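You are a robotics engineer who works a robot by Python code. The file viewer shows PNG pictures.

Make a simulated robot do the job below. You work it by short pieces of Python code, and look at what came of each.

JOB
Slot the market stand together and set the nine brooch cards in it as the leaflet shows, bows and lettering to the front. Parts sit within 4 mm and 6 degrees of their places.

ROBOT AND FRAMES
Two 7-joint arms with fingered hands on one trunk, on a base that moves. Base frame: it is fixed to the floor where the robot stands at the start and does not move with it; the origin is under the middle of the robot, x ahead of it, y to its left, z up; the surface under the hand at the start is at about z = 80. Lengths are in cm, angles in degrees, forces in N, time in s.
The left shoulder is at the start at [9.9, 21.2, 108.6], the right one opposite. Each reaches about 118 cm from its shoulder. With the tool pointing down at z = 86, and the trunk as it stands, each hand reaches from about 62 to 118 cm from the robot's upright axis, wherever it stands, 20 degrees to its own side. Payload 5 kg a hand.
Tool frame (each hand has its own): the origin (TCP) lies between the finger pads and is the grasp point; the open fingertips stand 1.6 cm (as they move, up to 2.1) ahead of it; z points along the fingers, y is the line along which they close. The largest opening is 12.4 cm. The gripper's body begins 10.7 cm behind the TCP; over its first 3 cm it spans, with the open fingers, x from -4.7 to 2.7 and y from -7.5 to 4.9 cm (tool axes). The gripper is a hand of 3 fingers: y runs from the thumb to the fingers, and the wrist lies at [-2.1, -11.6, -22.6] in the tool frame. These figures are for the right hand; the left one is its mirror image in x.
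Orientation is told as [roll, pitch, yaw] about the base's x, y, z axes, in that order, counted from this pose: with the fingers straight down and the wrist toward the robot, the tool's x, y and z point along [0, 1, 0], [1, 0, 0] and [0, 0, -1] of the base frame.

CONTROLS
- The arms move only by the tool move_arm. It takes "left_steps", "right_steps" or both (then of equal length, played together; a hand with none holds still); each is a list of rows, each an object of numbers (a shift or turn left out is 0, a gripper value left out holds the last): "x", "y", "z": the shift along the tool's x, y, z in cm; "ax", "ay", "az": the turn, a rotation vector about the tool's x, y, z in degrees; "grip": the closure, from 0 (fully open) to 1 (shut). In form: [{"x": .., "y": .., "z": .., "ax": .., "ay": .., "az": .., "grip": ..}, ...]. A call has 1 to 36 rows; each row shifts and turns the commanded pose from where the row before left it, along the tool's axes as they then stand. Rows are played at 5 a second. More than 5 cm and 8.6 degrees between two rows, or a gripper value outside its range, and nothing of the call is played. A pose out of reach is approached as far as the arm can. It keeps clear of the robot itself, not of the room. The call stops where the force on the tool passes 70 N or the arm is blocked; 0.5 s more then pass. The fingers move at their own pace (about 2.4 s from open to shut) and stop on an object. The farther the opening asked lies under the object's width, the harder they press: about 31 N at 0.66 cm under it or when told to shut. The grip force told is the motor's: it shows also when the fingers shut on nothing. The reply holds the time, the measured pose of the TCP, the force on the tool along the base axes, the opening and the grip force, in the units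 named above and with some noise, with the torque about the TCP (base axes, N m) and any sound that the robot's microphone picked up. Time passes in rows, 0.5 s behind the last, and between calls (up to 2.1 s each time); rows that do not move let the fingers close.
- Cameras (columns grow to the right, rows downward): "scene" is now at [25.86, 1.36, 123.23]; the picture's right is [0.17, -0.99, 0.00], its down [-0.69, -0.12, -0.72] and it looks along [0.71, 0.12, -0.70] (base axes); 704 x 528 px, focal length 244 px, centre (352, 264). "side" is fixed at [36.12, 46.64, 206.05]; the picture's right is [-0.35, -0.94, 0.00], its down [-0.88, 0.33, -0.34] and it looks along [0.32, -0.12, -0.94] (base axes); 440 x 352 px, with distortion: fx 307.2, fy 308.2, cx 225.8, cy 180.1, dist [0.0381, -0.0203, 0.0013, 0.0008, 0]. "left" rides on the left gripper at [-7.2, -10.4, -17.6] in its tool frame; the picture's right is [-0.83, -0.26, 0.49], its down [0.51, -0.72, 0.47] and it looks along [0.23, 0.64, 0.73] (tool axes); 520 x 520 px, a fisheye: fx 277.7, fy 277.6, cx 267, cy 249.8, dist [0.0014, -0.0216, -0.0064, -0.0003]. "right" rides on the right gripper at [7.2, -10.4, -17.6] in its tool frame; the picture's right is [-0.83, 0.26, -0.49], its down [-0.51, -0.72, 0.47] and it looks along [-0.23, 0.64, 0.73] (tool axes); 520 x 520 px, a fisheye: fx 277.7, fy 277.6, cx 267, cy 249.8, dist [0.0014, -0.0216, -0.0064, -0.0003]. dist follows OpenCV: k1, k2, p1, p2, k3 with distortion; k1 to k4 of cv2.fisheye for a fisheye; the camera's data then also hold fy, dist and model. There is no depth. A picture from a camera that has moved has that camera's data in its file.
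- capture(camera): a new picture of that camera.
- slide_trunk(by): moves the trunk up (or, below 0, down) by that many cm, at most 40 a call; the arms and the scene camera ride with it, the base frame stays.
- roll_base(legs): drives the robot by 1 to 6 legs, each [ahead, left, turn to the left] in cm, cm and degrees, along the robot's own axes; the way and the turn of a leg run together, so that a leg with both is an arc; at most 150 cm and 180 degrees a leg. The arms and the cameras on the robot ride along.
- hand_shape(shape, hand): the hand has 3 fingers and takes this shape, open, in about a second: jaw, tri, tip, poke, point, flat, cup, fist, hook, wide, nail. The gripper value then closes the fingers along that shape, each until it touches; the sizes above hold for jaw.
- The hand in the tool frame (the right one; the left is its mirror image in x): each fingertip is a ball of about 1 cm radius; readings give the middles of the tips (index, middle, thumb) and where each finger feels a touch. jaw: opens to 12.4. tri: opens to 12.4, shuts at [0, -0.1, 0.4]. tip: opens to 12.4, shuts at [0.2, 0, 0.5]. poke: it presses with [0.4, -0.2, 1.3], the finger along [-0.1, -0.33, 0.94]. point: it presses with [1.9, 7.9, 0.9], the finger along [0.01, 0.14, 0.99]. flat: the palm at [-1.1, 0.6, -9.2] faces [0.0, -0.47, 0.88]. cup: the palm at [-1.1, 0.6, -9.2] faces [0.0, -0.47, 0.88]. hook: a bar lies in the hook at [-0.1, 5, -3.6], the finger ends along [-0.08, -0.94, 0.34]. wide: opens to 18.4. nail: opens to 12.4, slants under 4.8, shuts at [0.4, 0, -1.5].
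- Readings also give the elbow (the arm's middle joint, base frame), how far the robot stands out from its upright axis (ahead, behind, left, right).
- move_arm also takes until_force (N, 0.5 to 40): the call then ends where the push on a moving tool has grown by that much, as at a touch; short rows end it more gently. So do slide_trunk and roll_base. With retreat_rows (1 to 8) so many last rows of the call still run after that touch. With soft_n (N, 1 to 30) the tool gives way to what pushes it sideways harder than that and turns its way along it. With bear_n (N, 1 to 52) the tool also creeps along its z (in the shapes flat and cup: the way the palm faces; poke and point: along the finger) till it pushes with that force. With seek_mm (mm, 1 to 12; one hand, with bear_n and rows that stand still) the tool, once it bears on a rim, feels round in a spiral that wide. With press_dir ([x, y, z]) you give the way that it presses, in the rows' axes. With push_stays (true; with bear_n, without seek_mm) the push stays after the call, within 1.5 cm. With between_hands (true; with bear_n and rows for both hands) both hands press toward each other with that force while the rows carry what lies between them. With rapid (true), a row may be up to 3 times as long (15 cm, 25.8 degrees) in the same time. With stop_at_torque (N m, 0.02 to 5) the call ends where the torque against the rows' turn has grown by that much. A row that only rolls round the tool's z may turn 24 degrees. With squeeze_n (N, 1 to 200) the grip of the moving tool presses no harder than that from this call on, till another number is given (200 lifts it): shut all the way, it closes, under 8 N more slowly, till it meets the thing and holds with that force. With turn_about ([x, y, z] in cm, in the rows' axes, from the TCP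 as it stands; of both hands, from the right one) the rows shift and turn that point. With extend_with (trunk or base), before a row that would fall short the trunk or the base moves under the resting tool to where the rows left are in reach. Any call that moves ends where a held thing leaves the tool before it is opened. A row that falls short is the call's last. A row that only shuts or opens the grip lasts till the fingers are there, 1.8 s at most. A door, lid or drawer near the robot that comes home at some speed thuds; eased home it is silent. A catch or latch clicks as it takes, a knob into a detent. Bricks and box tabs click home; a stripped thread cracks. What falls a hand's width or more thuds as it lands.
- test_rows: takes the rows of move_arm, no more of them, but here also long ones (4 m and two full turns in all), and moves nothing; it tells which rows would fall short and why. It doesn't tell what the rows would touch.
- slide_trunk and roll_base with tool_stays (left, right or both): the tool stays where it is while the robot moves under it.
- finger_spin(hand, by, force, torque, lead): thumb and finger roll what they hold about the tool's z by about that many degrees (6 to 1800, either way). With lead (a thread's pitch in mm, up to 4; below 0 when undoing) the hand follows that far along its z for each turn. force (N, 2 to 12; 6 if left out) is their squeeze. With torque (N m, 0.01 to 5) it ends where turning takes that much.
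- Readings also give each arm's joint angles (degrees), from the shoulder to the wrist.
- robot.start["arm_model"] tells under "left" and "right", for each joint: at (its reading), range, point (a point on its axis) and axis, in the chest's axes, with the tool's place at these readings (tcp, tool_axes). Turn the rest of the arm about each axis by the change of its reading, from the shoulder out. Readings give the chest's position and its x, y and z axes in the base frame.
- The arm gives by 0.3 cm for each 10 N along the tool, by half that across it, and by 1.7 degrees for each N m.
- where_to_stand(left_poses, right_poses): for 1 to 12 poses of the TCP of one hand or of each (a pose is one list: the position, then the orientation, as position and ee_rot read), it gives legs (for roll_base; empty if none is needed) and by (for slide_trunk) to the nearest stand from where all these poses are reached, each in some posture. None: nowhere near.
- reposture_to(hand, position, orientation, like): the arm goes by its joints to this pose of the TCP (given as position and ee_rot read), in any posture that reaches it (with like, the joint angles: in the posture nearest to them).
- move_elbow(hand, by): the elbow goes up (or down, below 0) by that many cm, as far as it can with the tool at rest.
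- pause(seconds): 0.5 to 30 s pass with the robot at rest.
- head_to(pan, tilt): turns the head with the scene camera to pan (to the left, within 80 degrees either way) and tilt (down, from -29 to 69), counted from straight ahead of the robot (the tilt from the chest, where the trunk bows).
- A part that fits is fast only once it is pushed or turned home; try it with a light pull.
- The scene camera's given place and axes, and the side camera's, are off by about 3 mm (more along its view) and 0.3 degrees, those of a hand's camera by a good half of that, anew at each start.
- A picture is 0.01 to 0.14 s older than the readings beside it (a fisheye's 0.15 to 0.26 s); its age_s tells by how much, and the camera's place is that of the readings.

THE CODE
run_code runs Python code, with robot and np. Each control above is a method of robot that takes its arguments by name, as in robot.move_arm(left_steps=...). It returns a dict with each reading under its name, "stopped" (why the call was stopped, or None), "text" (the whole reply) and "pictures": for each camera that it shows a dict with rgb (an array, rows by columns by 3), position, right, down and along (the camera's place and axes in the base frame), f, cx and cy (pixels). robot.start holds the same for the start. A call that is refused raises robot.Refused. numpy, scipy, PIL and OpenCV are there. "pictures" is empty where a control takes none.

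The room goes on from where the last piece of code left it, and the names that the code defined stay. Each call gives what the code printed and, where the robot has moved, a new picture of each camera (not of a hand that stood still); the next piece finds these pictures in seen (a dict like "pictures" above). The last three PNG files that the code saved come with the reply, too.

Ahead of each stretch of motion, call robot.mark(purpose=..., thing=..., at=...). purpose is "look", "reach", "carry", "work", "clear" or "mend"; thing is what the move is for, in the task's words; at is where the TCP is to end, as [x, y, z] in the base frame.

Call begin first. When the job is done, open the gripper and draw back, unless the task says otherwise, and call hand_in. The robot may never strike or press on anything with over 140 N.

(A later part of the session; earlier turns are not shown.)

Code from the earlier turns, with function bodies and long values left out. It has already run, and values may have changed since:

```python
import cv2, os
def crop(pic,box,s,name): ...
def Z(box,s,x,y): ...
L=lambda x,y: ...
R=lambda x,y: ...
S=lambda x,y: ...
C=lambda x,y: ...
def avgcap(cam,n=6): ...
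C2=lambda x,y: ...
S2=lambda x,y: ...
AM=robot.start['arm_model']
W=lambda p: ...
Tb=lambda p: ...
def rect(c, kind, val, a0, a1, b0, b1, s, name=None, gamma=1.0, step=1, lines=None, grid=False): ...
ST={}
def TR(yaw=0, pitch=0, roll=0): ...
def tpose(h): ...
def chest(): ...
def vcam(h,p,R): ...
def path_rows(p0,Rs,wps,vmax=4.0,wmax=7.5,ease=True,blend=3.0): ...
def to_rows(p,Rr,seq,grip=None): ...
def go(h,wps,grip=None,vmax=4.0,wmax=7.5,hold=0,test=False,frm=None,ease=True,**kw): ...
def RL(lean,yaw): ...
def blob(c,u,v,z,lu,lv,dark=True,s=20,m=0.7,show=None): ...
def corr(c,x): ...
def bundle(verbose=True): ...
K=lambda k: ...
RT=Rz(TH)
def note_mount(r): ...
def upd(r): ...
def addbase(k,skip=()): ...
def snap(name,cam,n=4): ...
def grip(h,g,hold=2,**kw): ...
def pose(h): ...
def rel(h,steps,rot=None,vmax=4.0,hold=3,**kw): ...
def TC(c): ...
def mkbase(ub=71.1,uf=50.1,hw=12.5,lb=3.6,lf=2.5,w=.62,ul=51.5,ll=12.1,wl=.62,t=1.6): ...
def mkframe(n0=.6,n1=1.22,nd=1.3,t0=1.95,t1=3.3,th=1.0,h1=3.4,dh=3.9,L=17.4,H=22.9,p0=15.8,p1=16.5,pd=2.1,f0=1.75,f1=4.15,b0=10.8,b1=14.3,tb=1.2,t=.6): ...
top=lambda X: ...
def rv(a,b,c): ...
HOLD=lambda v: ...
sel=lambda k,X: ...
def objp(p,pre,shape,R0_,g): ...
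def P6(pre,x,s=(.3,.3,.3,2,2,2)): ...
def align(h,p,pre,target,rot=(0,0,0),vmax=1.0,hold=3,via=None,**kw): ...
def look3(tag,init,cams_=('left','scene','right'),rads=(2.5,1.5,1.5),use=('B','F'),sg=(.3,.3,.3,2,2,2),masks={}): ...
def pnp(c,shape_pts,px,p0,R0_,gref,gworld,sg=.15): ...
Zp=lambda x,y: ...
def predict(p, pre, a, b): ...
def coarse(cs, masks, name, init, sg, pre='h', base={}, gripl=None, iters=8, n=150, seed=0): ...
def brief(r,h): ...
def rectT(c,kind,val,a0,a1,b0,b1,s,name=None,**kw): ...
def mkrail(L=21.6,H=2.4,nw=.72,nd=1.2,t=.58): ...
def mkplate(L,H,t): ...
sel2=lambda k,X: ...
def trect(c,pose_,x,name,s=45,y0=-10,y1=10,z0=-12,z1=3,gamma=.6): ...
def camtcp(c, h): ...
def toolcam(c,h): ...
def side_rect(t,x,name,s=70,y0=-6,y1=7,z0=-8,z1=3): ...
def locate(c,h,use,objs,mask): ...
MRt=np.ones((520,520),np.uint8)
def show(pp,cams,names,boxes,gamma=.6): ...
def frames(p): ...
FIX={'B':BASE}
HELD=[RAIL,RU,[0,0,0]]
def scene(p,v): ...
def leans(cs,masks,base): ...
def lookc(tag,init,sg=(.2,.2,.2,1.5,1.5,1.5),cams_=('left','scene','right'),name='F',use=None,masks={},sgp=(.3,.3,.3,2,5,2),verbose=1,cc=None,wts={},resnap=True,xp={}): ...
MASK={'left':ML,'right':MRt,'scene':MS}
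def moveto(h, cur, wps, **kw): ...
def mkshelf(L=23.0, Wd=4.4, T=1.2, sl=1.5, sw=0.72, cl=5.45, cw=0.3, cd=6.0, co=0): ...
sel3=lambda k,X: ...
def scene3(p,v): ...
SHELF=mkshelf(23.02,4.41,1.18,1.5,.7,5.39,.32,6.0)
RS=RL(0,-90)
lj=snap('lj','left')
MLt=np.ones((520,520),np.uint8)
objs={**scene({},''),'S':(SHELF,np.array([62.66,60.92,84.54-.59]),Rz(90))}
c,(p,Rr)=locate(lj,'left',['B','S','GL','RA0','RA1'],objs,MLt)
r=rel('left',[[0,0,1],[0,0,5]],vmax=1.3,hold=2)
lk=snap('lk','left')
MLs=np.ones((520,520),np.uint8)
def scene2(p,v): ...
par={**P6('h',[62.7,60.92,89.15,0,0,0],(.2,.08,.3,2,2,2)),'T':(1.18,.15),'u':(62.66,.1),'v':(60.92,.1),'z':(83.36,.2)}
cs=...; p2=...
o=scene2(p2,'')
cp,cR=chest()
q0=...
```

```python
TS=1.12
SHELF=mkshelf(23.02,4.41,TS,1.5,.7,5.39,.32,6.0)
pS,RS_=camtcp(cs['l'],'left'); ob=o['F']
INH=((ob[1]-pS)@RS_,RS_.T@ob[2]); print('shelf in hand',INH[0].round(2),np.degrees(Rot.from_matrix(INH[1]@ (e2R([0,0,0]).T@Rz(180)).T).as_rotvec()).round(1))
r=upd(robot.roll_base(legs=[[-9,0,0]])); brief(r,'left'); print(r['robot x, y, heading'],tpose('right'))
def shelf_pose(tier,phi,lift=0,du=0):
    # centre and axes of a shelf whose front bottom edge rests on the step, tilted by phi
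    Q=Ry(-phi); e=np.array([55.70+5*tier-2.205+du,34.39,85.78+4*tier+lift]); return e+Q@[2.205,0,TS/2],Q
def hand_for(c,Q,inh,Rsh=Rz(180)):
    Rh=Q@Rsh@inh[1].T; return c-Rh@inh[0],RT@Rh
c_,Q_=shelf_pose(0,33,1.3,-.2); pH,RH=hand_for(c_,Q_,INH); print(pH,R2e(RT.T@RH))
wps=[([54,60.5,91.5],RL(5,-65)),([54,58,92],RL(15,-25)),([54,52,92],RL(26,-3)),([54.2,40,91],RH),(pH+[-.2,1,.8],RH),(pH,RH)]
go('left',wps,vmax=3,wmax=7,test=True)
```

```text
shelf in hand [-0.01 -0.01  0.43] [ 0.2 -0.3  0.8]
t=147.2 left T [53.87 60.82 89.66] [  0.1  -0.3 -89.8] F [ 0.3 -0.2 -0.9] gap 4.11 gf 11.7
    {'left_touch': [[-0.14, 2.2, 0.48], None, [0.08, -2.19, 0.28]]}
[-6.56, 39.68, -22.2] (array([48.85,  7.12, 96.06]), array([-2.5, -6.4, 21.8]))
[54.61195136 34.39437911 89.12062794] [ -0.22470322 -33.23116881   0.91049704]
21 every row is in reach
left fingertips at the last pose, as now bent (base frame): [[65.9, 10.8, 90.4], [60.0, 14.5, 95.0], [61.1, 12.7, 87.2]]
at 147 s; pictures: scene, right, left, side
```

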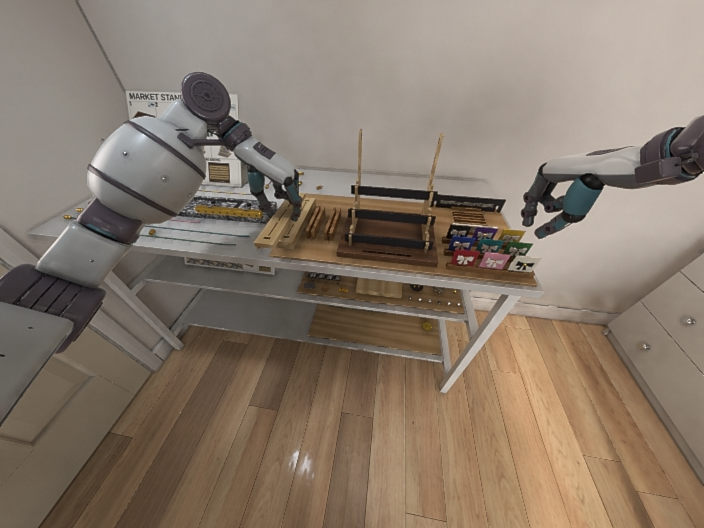

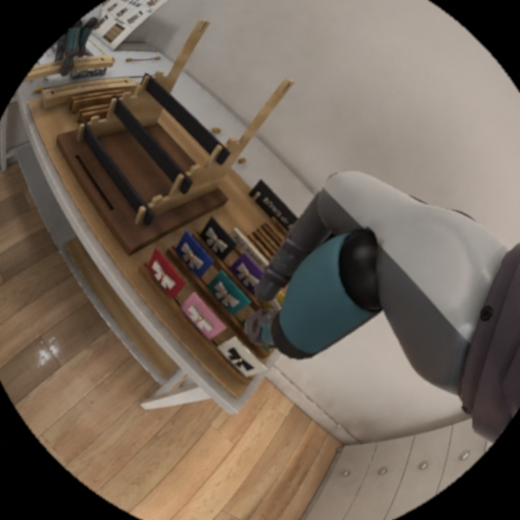

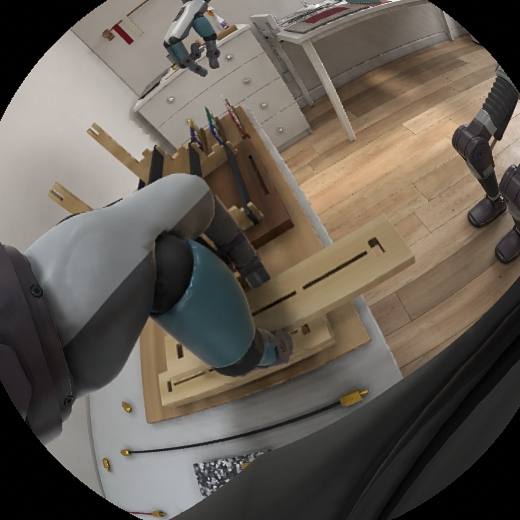

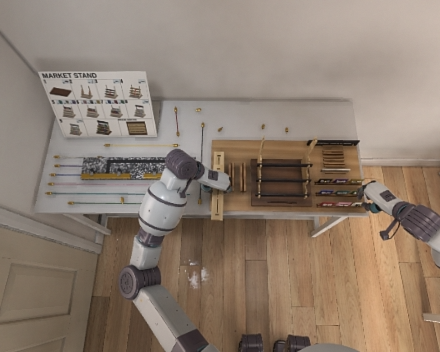

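```python
r=go('left',wps,vmax=3,wmax=7,hold=3); print(r['left_fingertips'])
HELD[:]=[SHELF,Rz(180),[2.205,0,-TS/2]]     # reference: middle of the front bottom edge (local +a is toward the robot)
def held_pose(h,inh):
    p,Rr=pose(h); p=Tb(p); Rr=RT.T@Rr; Ro=Rr@inh[1]; c=p+Rr@inh[0]
    return list(c+Ro@np.array(HELD[2],float))+list(np.degrees(Rot.from_matrix(Ro@HELD[1].T).as_rotvec()))
ini=held_pose('left',INH); print(np.round(ini,2))
MLs0=np.ones((520,520),np.uint8)
cv2.fillPoly(MLs0,[np.array([[0,235],[30,240],[70,208],[180,168],[215,180],[245,230],[274,278],[256,291],[248,293],[258,325],[290,325],[297,345],[290,365],[262,372],[235,380],[205,370],[150,325],[80,400],[50,450],[0,400]])],0)
MASK['left']=MLs0
pp,cams=lookc('m',ini,sg=(.15,.15,.15,1,1.5,1),sgp=(.3,.3,.3,2,2,2),verbose=2)
def show(pp,cams,names,boxes,gamma=.7):
    o=scene(pp,'')
    for cm,(box,s) in boxes.items(): draw(cams[cm],[o[k] for k in names],box,s,cm[0]+'.png',MASK[cm],gamma,list(o.values()))
show(pp,cams,['GL','F','GR'],{'left':((140,180,460,420),3.6),'right':((50,90,210,260),5),'scene':((325,190,455,275),7)})
```

```text
t=152.1 left T [54.44 34.4  89.26] [ -0.4 -33.3   0.9] F [ 0.5 -0.1 -0.9] Fm [ 0.2   0.   -0.71] gap 3.99 gf 11.9
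    {'left_touch': [[-0.17, 2.24, 0.51], None, [-0.06, -2.13, 0.39]]}
[[-0.08, 2.87, 0.56], [1.35, -0.29, -7.11], [-0.1, -3.0, 0.31]]
[ 5.313e+01  3.440e+01  8.722e+01 -1.300e-01 -3.311e+01 -6.000e-02]
hu=53.21(0.02) hv=34.37(0.01) hz=87.16(0.01) ha=-0.95(0.08) hb=-33.01(0.25) hc=0.99(0.08) GLa=0.05(0.08) GRa=-0.12(0.04) GLu=0.01(0.02) GRu=0.05(0.02)
   left [ 0.01  0.1   0.02 -0.07  0.1  -0.08]
   scene [-0.11  0.05 -0.02 -0.1  -0.08  0.03]
   right [-0.04  0.06  0.38 -0.07 -0.16 -0.15]
   {'left:B': '249/0.12', 'left:RA0': '123/0.39', 'left:RA1': '68/0.27', 'left:RA2': '147/0.97', 'left:GL': '37/0.15', 'left:GR': '290/0.25', 'left:F': '287/0.12', 'scene:B': '137/0.31', 'scene:RA0': '101/0.34', 'scene:RA1': '94/0.43', 'scene:RA2': '182/0.31', 'scene:GL': '232/0.23', 'scene:GR': '243/0.19', 'scene:F': '260/0.23', 'right:B': '330/0.14', 'right:RA0': '151/0.49', 'right:RA1': '143/0.21', 'right:RA2': '193/0.15', 'right:GL': '225/0.25', 'right:GR': '317/0.27', 'right:F': '466/0.41'}
coarse [ 53.2   34.3   87.09  -1.24 -36.67   0.91]  fit {'hu': 53.21, 'hv': 34.37, 'hz': 87.16, 'ha': -0.95, 'hb': -33.01, 'hc': 0.99, 'GLa': 0.05, 'GRa': -0.12, 'GLu': 0.01, 'GRu': 0.05}
at 152 s; pictures: scene, left, side, l.png, r.png, s.png
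```

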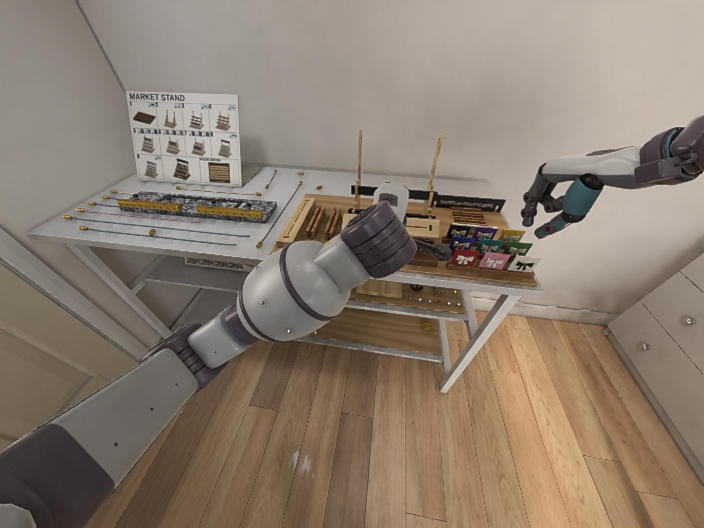

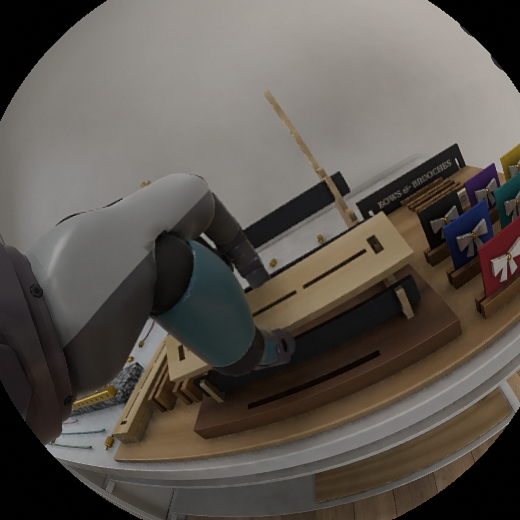

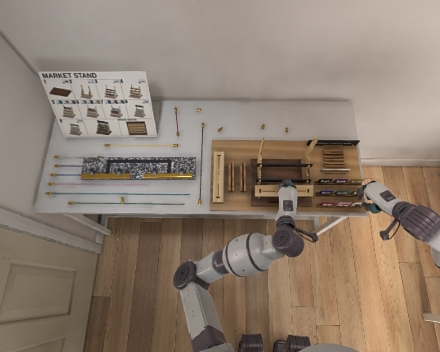

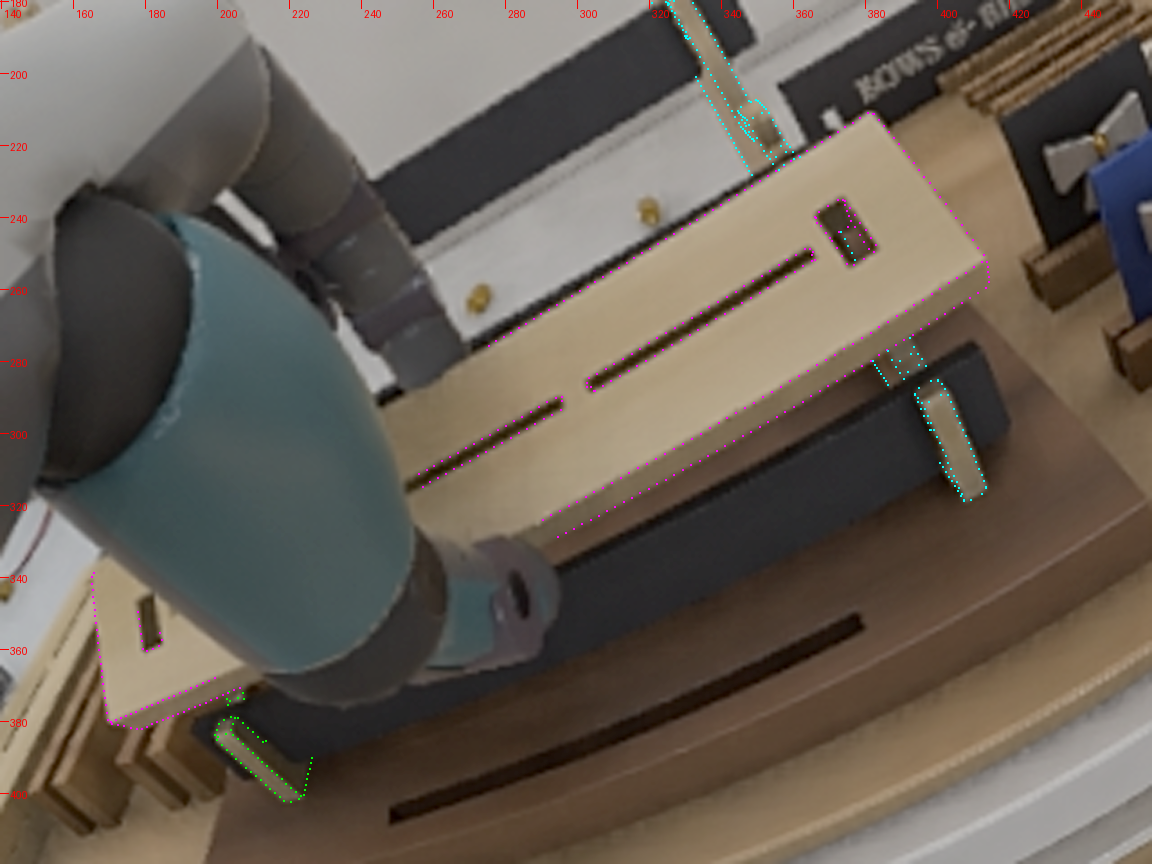

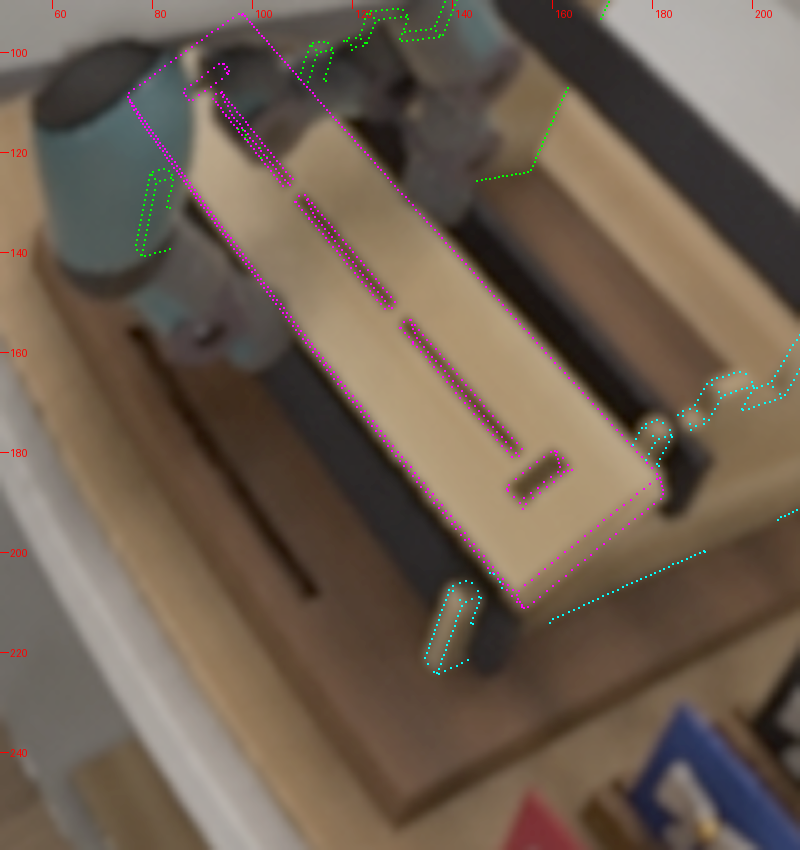

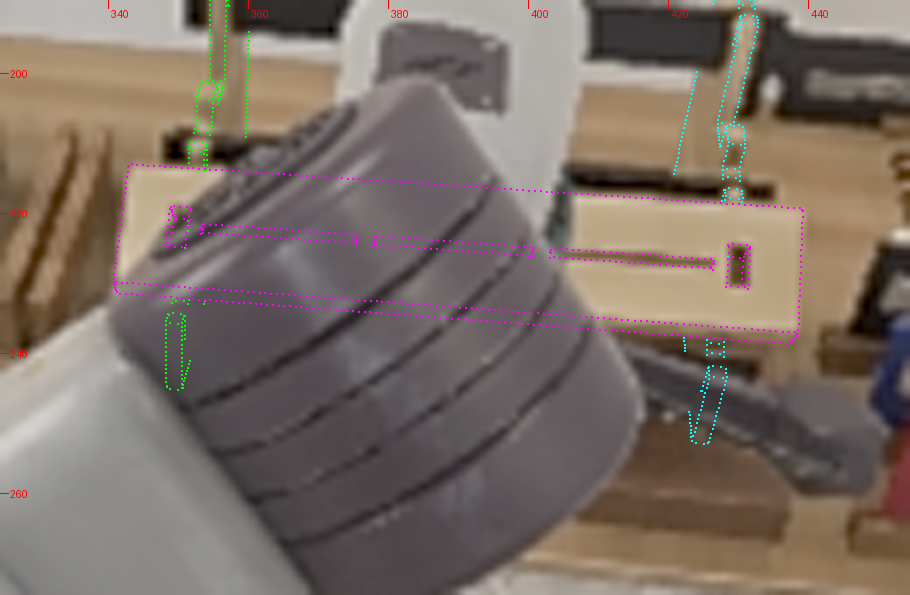

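```python
robot.mark(purpose='work',thing='shelf onto the bottom tabs',at=list(W([55.0,34.4,87.8])))
a=pose('left')
r=align('left',pp,'h',[53.68,34.39,86.08],rot=(0,-33,0),vmax=.35,hold=3,until_force=2.5)
ini=predict(pp,'h',a,pose('left')); print(np.round(ini,2),r['left_fingertips'])
pp,cams=lookc('n',ini,sg=(.1,.1,.1,.7,1,.7),sgp=(.3,.3,.3,2,2,2),cc=['left','right'],wts={'scene':.4})
show(pp,cams,['GL','F','GR'],{'left':((320,190,440,330),7)})
```

```text
t=153.9 left T [55.09 34.26 88.11] [  0.9 -33.1  -0.3] F [-0.2  0.2  0.1] Fm [-0.01 -0.16 -0.83] gap 4.09 gf 12.0
    {'left_touch': [[-0.04, 2.19, 0.38], None, [0.01, -2.15, 0.27]]}
[ 5.385e+01  3.428e+01  8.601e+01 -5.000e-02 -3.276e+01  2.100e-01] [[-0.08, 2.87, 0.56], [1.35, -0.29, -7.11], [-0.01, -2.95, 0.31]]
coarse [ 53.87  34.25  85.91   0.25 -34.63  -1.33]  fit {'hu': 53.72, 'hv': 34.28, 'hz': 86.01, 'ha': 0.4, 'hb': -32.9, 'hc': -0.52, 'GLa': 0.01, 'GRa': -0.08, 'GLu': 0.02, 'GRu': 0.04}
at 154 s; pictures: scene, left, side, l.png
```

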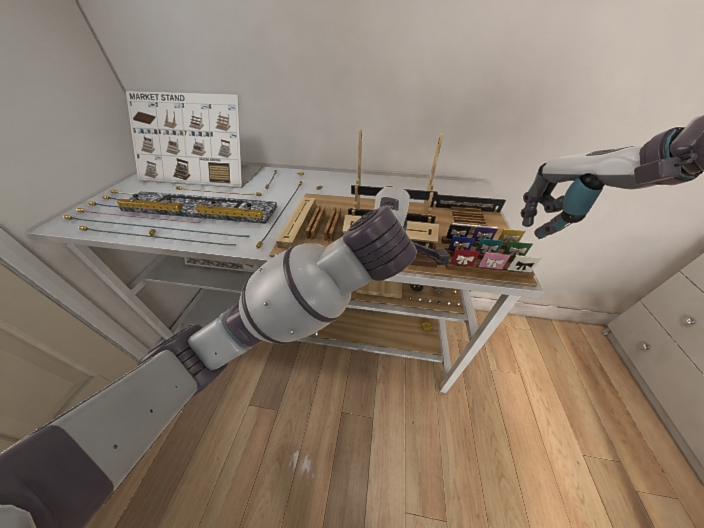

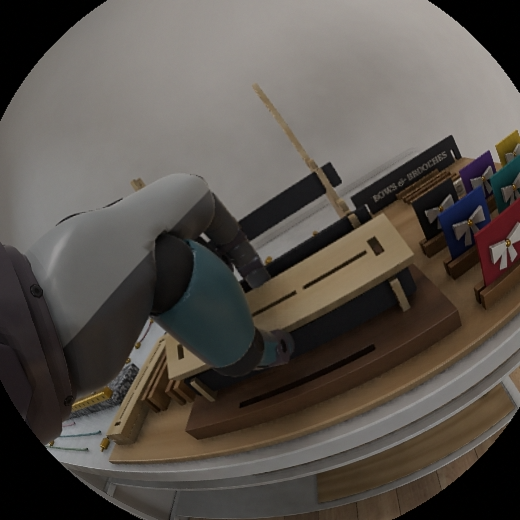

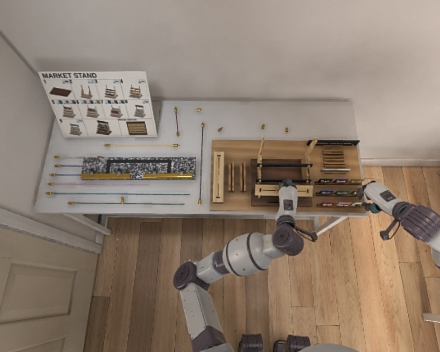

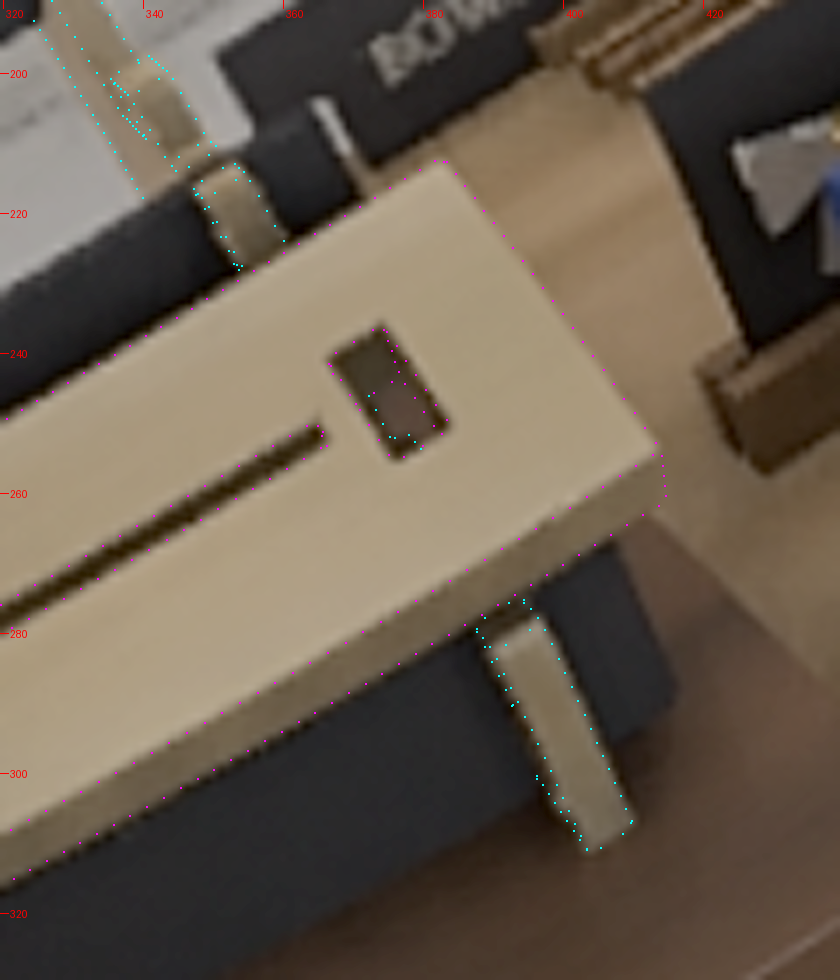

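```python
a=pose('left')
r=align('left',pp,'h',[53.70,34.39,85.88],rot=(0,-33,0),vmax=.1,hold=3,until_force=2.5)
ini=predict(pp,'h',a,pose('left')); print(np.round(ini,2),r['left_fingertips'])
pp,cams=lookc('o',ini,sg=(.07,.07,.07,.5,.7,.5),sgp=(.3,.3,.3,2,2,2),cc=['left','right'],wts={'scene':.4})
```

```text
t=155.5 left T [54.94 34.42 87.95] [  0.5 -33.2   0.2] F [-0.1 -0.1 -0.9] Fm [ 0.28 -0.16 -0.77] gap 4.09 gf 12.3
    {'left_touch': [[-0.14, 2.21, 0.42], None, [0.05, -2.22, 0.34]]}
[ 53.57  34.43  85.85   0.16 -33.06  -0.18] [[-0.08, 2.87, 0.56], [1.35, -0.29, -7.11], [-0.01, -2.95, 0.31]]
coarse [ 53.62  34.42  85.89   0.6  -34.84   0.28]  fit {'hu': 53.7, 'hv': 34.44, 'hz': 85.88, 'ha': -0.16, 'hb': -32.98, 'hc': -0.18, 'GLa': 0.03, 'GRa': -0.08, 'GLu': 0.03, 'GRu': 0.03}
at 156 s; pictures: scene, side
```

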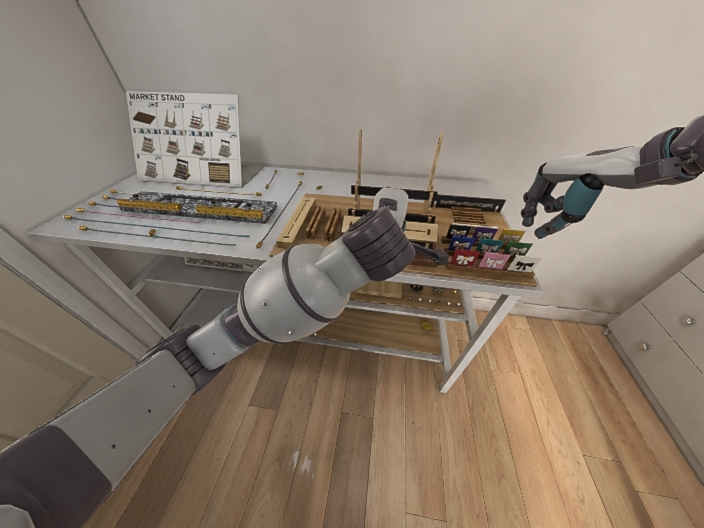

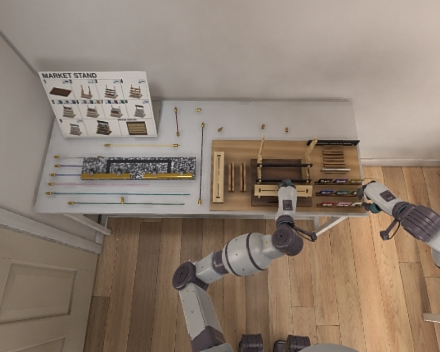

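```python
a=pose('left')
r=rel('left',[[0,-.04,-.15]],vmax=.08,hold=3,ease=False)
ini=predict(pp,'h',a,pose('left')); print(np.round(ini,2),r['left_fingertips'])
pp,cams=lookc('p',[53.7,34.4,85.78,0,-33,0],sg=(.07,.07,.07,.5,.7,.5),sgp=(.3,.3,.3,2,2,2),cc=['left','right'],wts={'scene':.4})
```

```text
t=156.6 left T [54.95 34.33 87.91] [  0.4 -33.1   0.1] F [-0.7 -0.1  1.4] Fm [-0.41  0.15  1.14] gap 4.09 gf 12.2
    {'left_touch': [[-0.1, 2.17, 0.4], None, [0.0, -2.22, 0.3]]}
[ 53.71  34.34  85.84  -0.27 -32.85  -0.27] [[-0.16, 2.84, 0.55], [1.35, -0.29, -7.11], [-0.01, -2.95, 0.31]]
coarse [ 5.370e+01  3.444e+01  8.574e+01 -1.000e-02 -3.468e+01 -5.100e-01]  fit {'hu': 53.63, 'hv': 34.47, 'hz': 85.83, 'ha': -0.05, 'hb': -32.23, 'hc': -0.23, 'GLa': -0.0, 'GRa': -0.09, 'GLu': 0.03, 'GRu': 0.04}
at 157 s; pictures: scene, side
```

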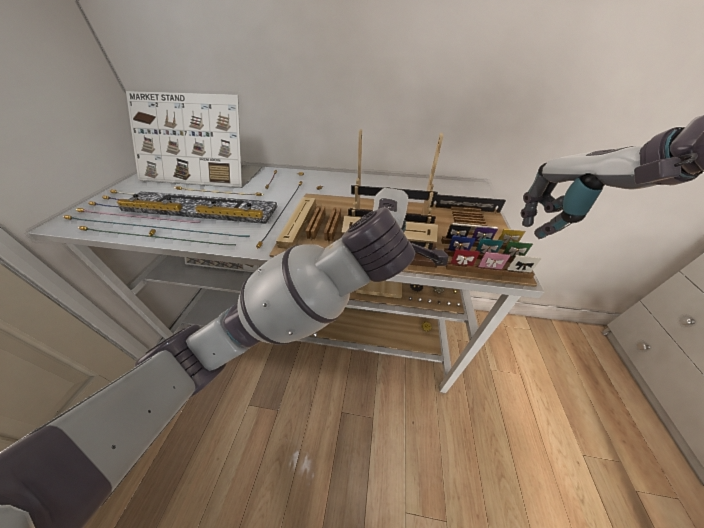

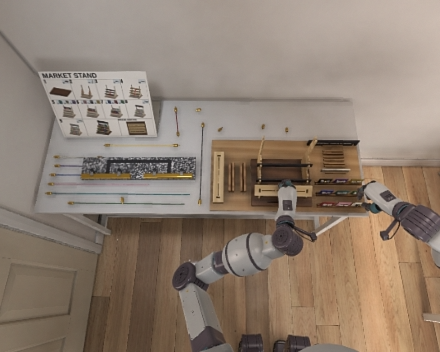

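```python
r=rel('left',[[0,-.02,.08],[.05,-.09,.06]],vmax=.08,hold=3,ease=False)
pp,cams=lookc('q',[53.7,34.4,85.85,0,-33,0],sg=(.07,.07,.07,.5,.7,.5),sgp=(.3,.3,.3,2,2,2),cc=['left','right'],wts={'scene':.4})
```

```text
t=157.9 left T [54.97 34.31 87.81] [  0.4 -33.1   0.1] F [-0.4  0.1  0.3] Fm [ 0.1  -0.3  -0.32] gap 4.09 gf 12.1
    {'left_touch': [[-0.14, 2.21, 0.47], None, [-0.02, -2.19, 0.26]]}
coarse [ 5.371e+01  3.434e+01  8.580e+01  2.000e-01 -3.474e+01 -5.000e-02]  fit {'hu': 53.75, 'hv': 34.38, 'hz': 85.79, 'ha': -0.37, 'hb': -32.57, 'hc': -0.33, 'GLa': -0.01, 'GRa': -0.1, 'GLu': 0.03, 'GRu': 0.04}
at 158 s; pictures: scene, side
```

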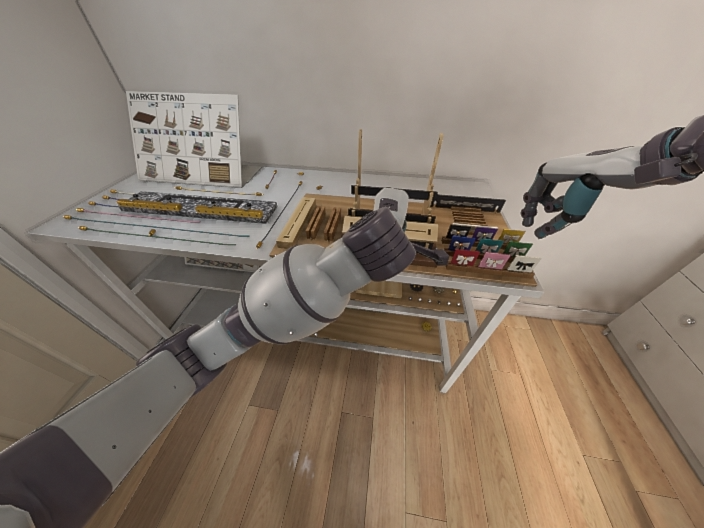

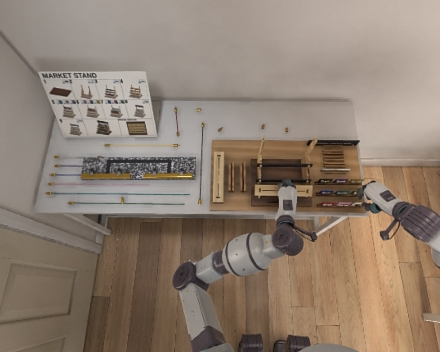

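```python
r=grip('left',0.625,hold=2)
c=snap('lr','left'); c2=snap('rr','right')
zoom(c,(140,180,460,420),3.6,'l.png',20,.7); zoom(c2,(50,90,210,260),5,'r.png',20,.7)
```

```text
t=159.1 left T [54.97 34.31 87.83] [  0.5 -33.2   0.2] F [0.6 0.2 0.8] Fm [-0.21  0.34 -0.31] gap 4.44 gf 0.1
    {'left_touch': [[-0.23, 3.23, 0.69], None, None]}
   tips [[-0.06, 3.12, 0.53], [1.35, -0.29, -7.11], [-0.02, -3.33, 0.23]] {'left_touch': [[-0.23, 3.23, 0.69], None, None]}
at 159 s; pictures: scene, left, side, l.png, r.png
```

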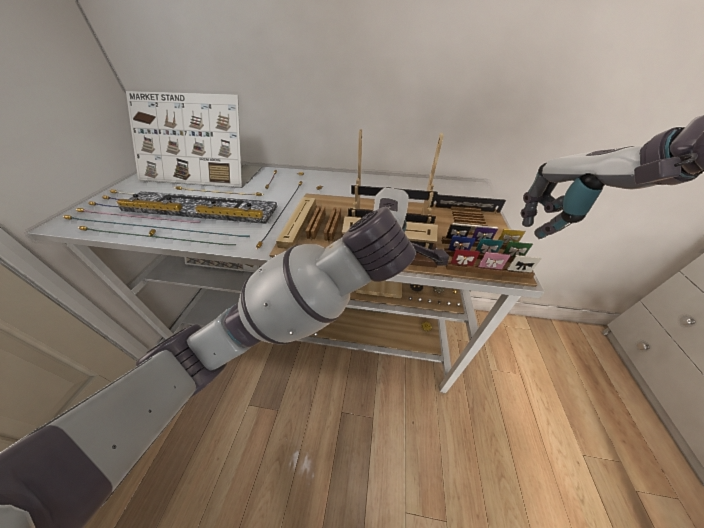

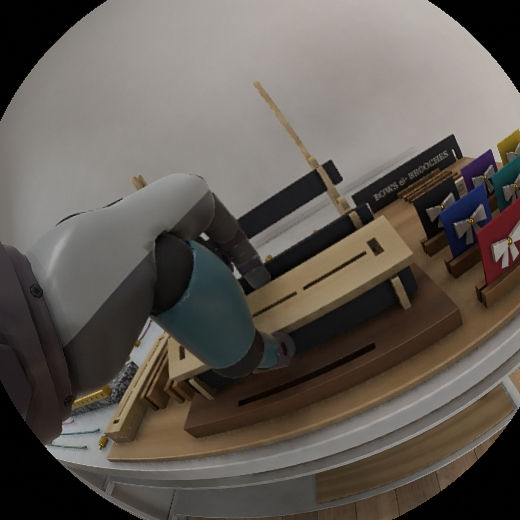

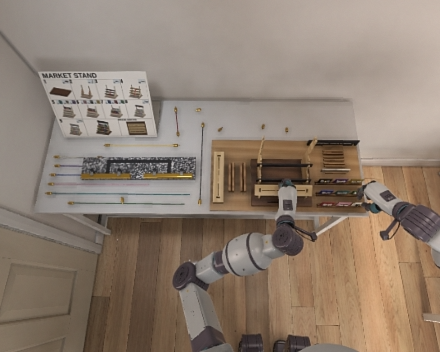

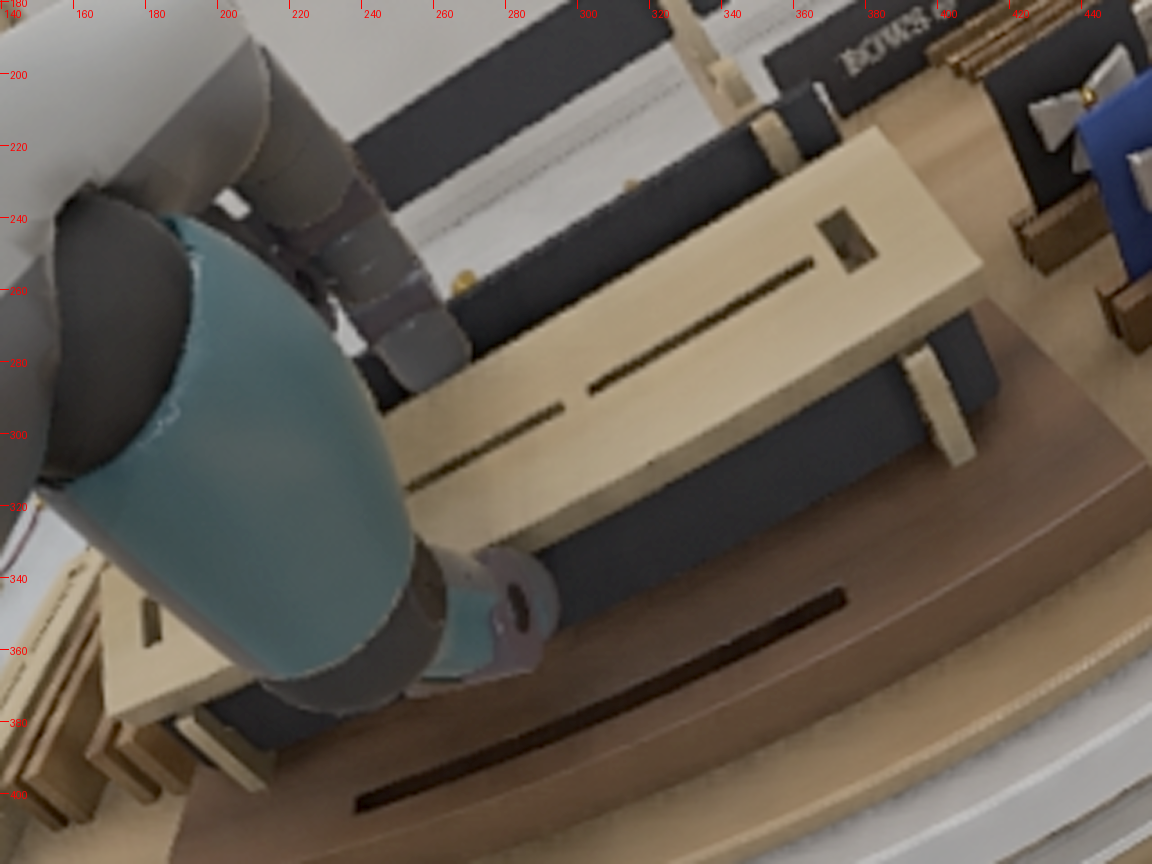

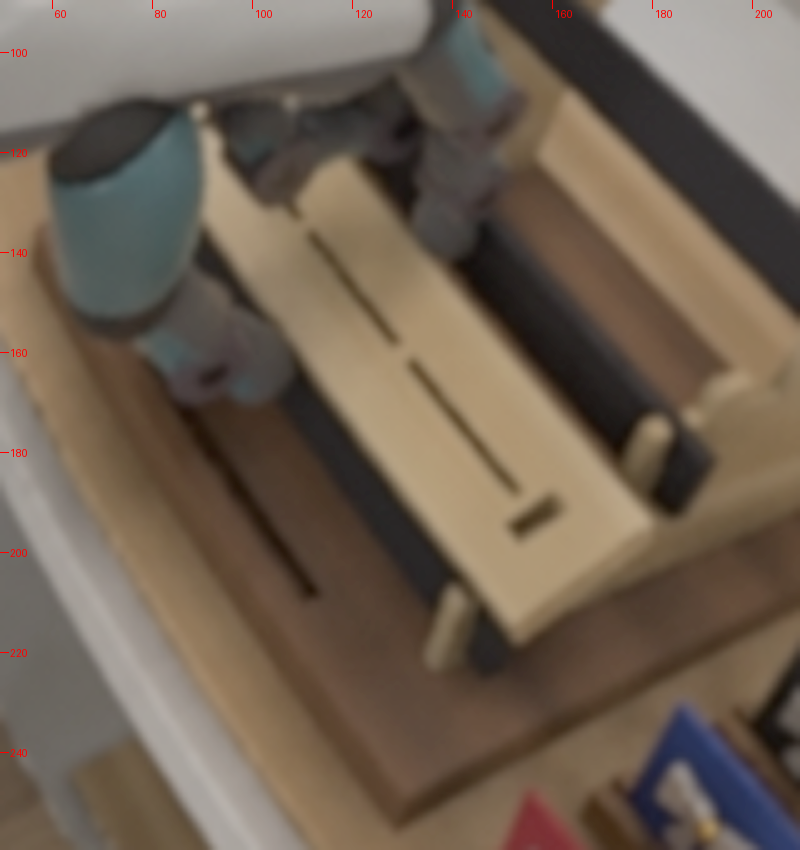

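```python
robot.mark(purpose='clear',thing='shelf',at=list(W([53.5,34.3,90.8])))
r=rel('left',[[-.15,0,.6],[-1.2,0,2.8]],vmax=.45,hold=3)
pp,cams=lookc('s',[53.55,34.39,85.78,0,-8,0],sg=(.15,.07,.07,.5,10,.7),sgp=(.3,.3,.3,2,5,2),cc=['left','right'],wts={'scene':.4})
show(pp,cams,['GL','F','GR'],{'left':((140,180,460,420),3.6),'right':((50,90,210,260),5)})
```

```text
t=161.6 left T [53.8  34.32 90.69] [  0.5 -33.1   0.2] F [0.6 0.6 0.2] Fm [0.13 0.03 0.27] gap 4.68 gf 0.0
coarse [ 5.365e+01  3.440e+01  8.577e+01 -2.000e-02 -1.930e+00 -2.000e-02]  fit {'hu': 53.64, 'hv': 34.43, 'hz': 85.79, 'ha': -0.09, 'hb': -1.04, 'hc': -0.2, 'GLa': 0.04, 'GRa': -0.11, 'GLu': 0.02, 'GRu': 0.03}
at 162 s; pictures: scene, left, side, l.png, r.png
```

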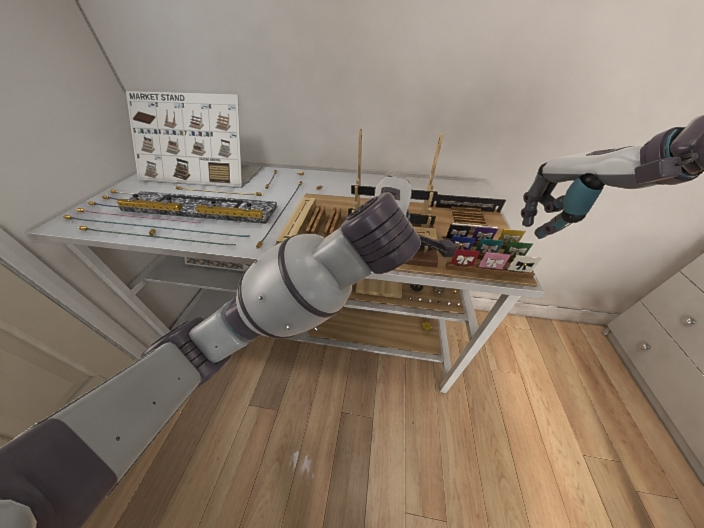

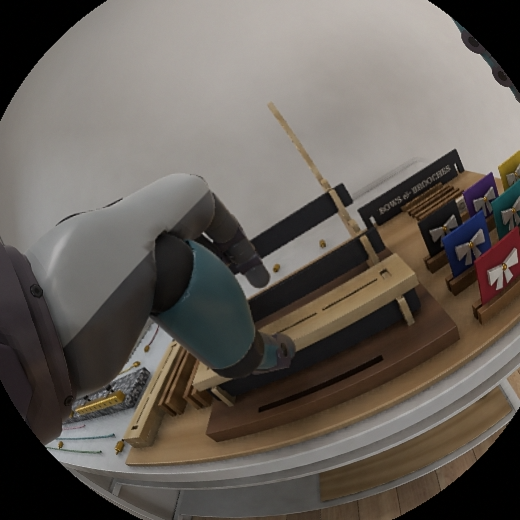

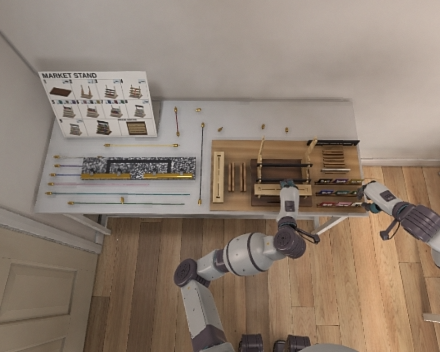

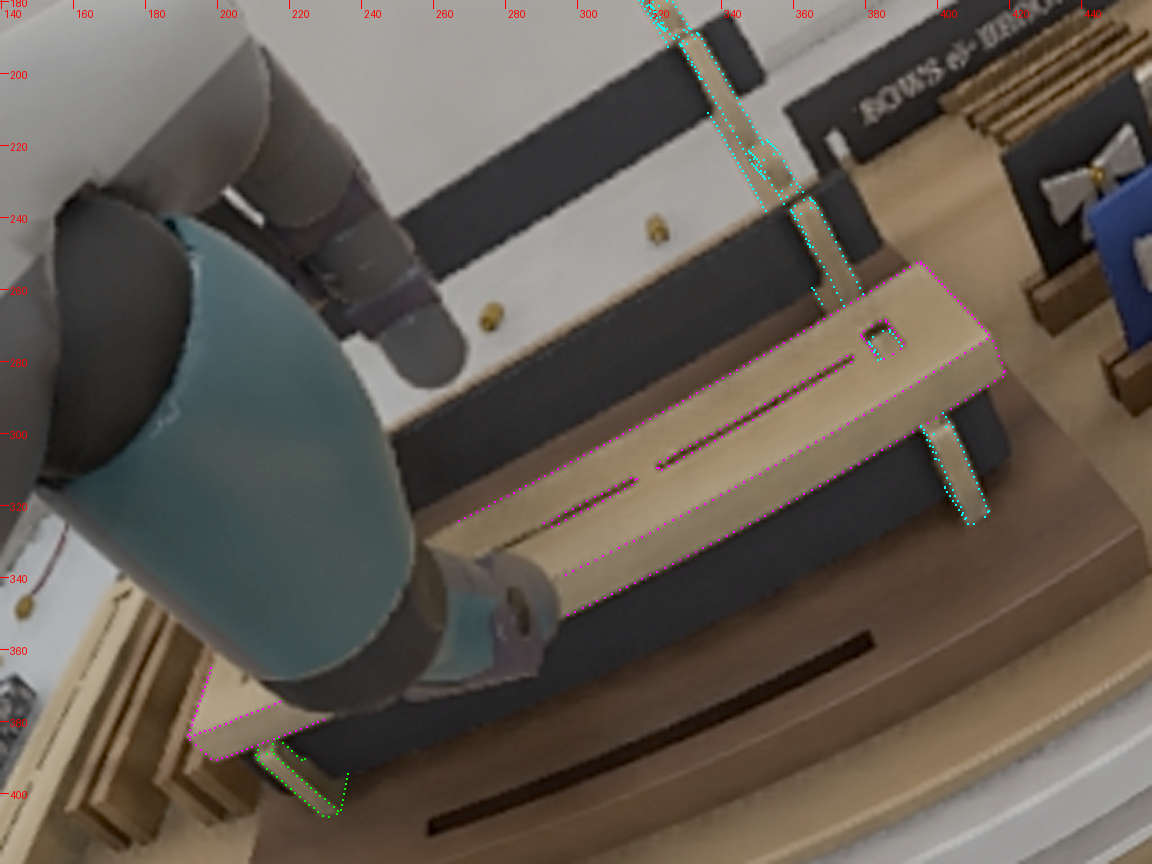

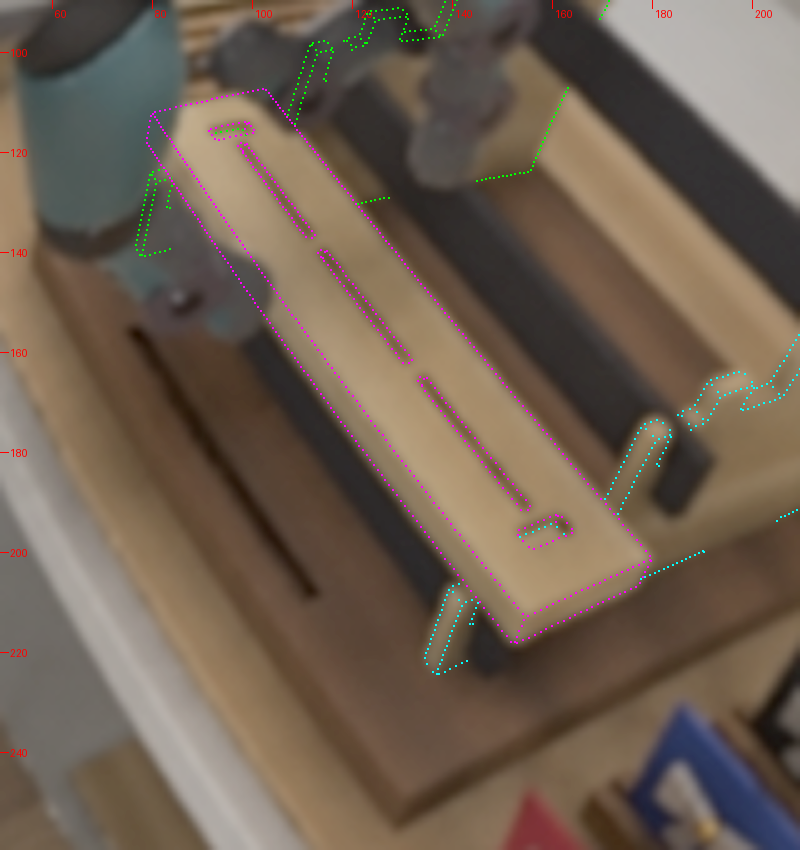

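```python
def shelf_obj(u,v,z): return (SHELF,np.array([u,v,z+TS/2]),Rz(180))
FIX['S0']=shelf_obj(55.82,34.42,85.8)
robot.mark(purpose='reach',thing='second shelf',at=list(W([62.7,61.5,83.3])))
r=go('left',[([53,38,93],RL(28,0)),([53.5,50,93],RL(20,-15)),([58,59,91],RL(5,-65)),([62.7,61.3,86.2],RS)],grip=0.60,vmax=3.2,wmax=8,hold=3); print(r['left_fingertips'])
lj=snap('lt','left')
def scene2(p,v): return {**scene({},''),'S':(SHELF,np.array([p['u'],p['v'],p['z']-TS/2]),Rz(90+p['yaw']))}
p2,cs=solve({'l':dict(c=TC(lj),mask=MLs,use=['B','GL','RA0','RA1','RA2','S0','S'],sel=sel2)},{'u':(62.66,.1),'v':(60.92,.1),'z':(83.39,.04),'yaw':(0,1)},scene2)
p,Rr=camtcp(cs['l'],'left'); print(p.round(2),R2e(Rr).round(1))
zoom(lj,(200,180,460,400),4,'a.png',20,.8)
```

```text
t=165.7 left T [62.67 61.21 86.35] [  0.2   0.1 -89.9] F [-0.4  0.7  0.5] Fm [ 0.09 -0.18  0.09] gap 4.97 gf 0.1
[[-0.06, 3.48, 0.44], [1.34, -0.4, -5.7], [-0.03, -3.53, 0.28]]
u=62.68(0.07) v=60.91(0.09) z=83.39(0.04) yaw=0.14(0.89)
   l [ 0.23  0.13  0.07  0.09 -0.07 -0.27]
   {'l:B': '167/0.24', 'l:GL': '335/0.26', 'l:RA0': '1/1.14', 'l:RA1': '156/0.62', 'l:RA2': '129/0.27', 'l:S0': '361/0.13', 'l:S': '3/0.30'}
[62.74 61.38 86.38] [  0.3   0.1 -90.2]
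at 166 s; pictures: scene, left, side, a.png
```

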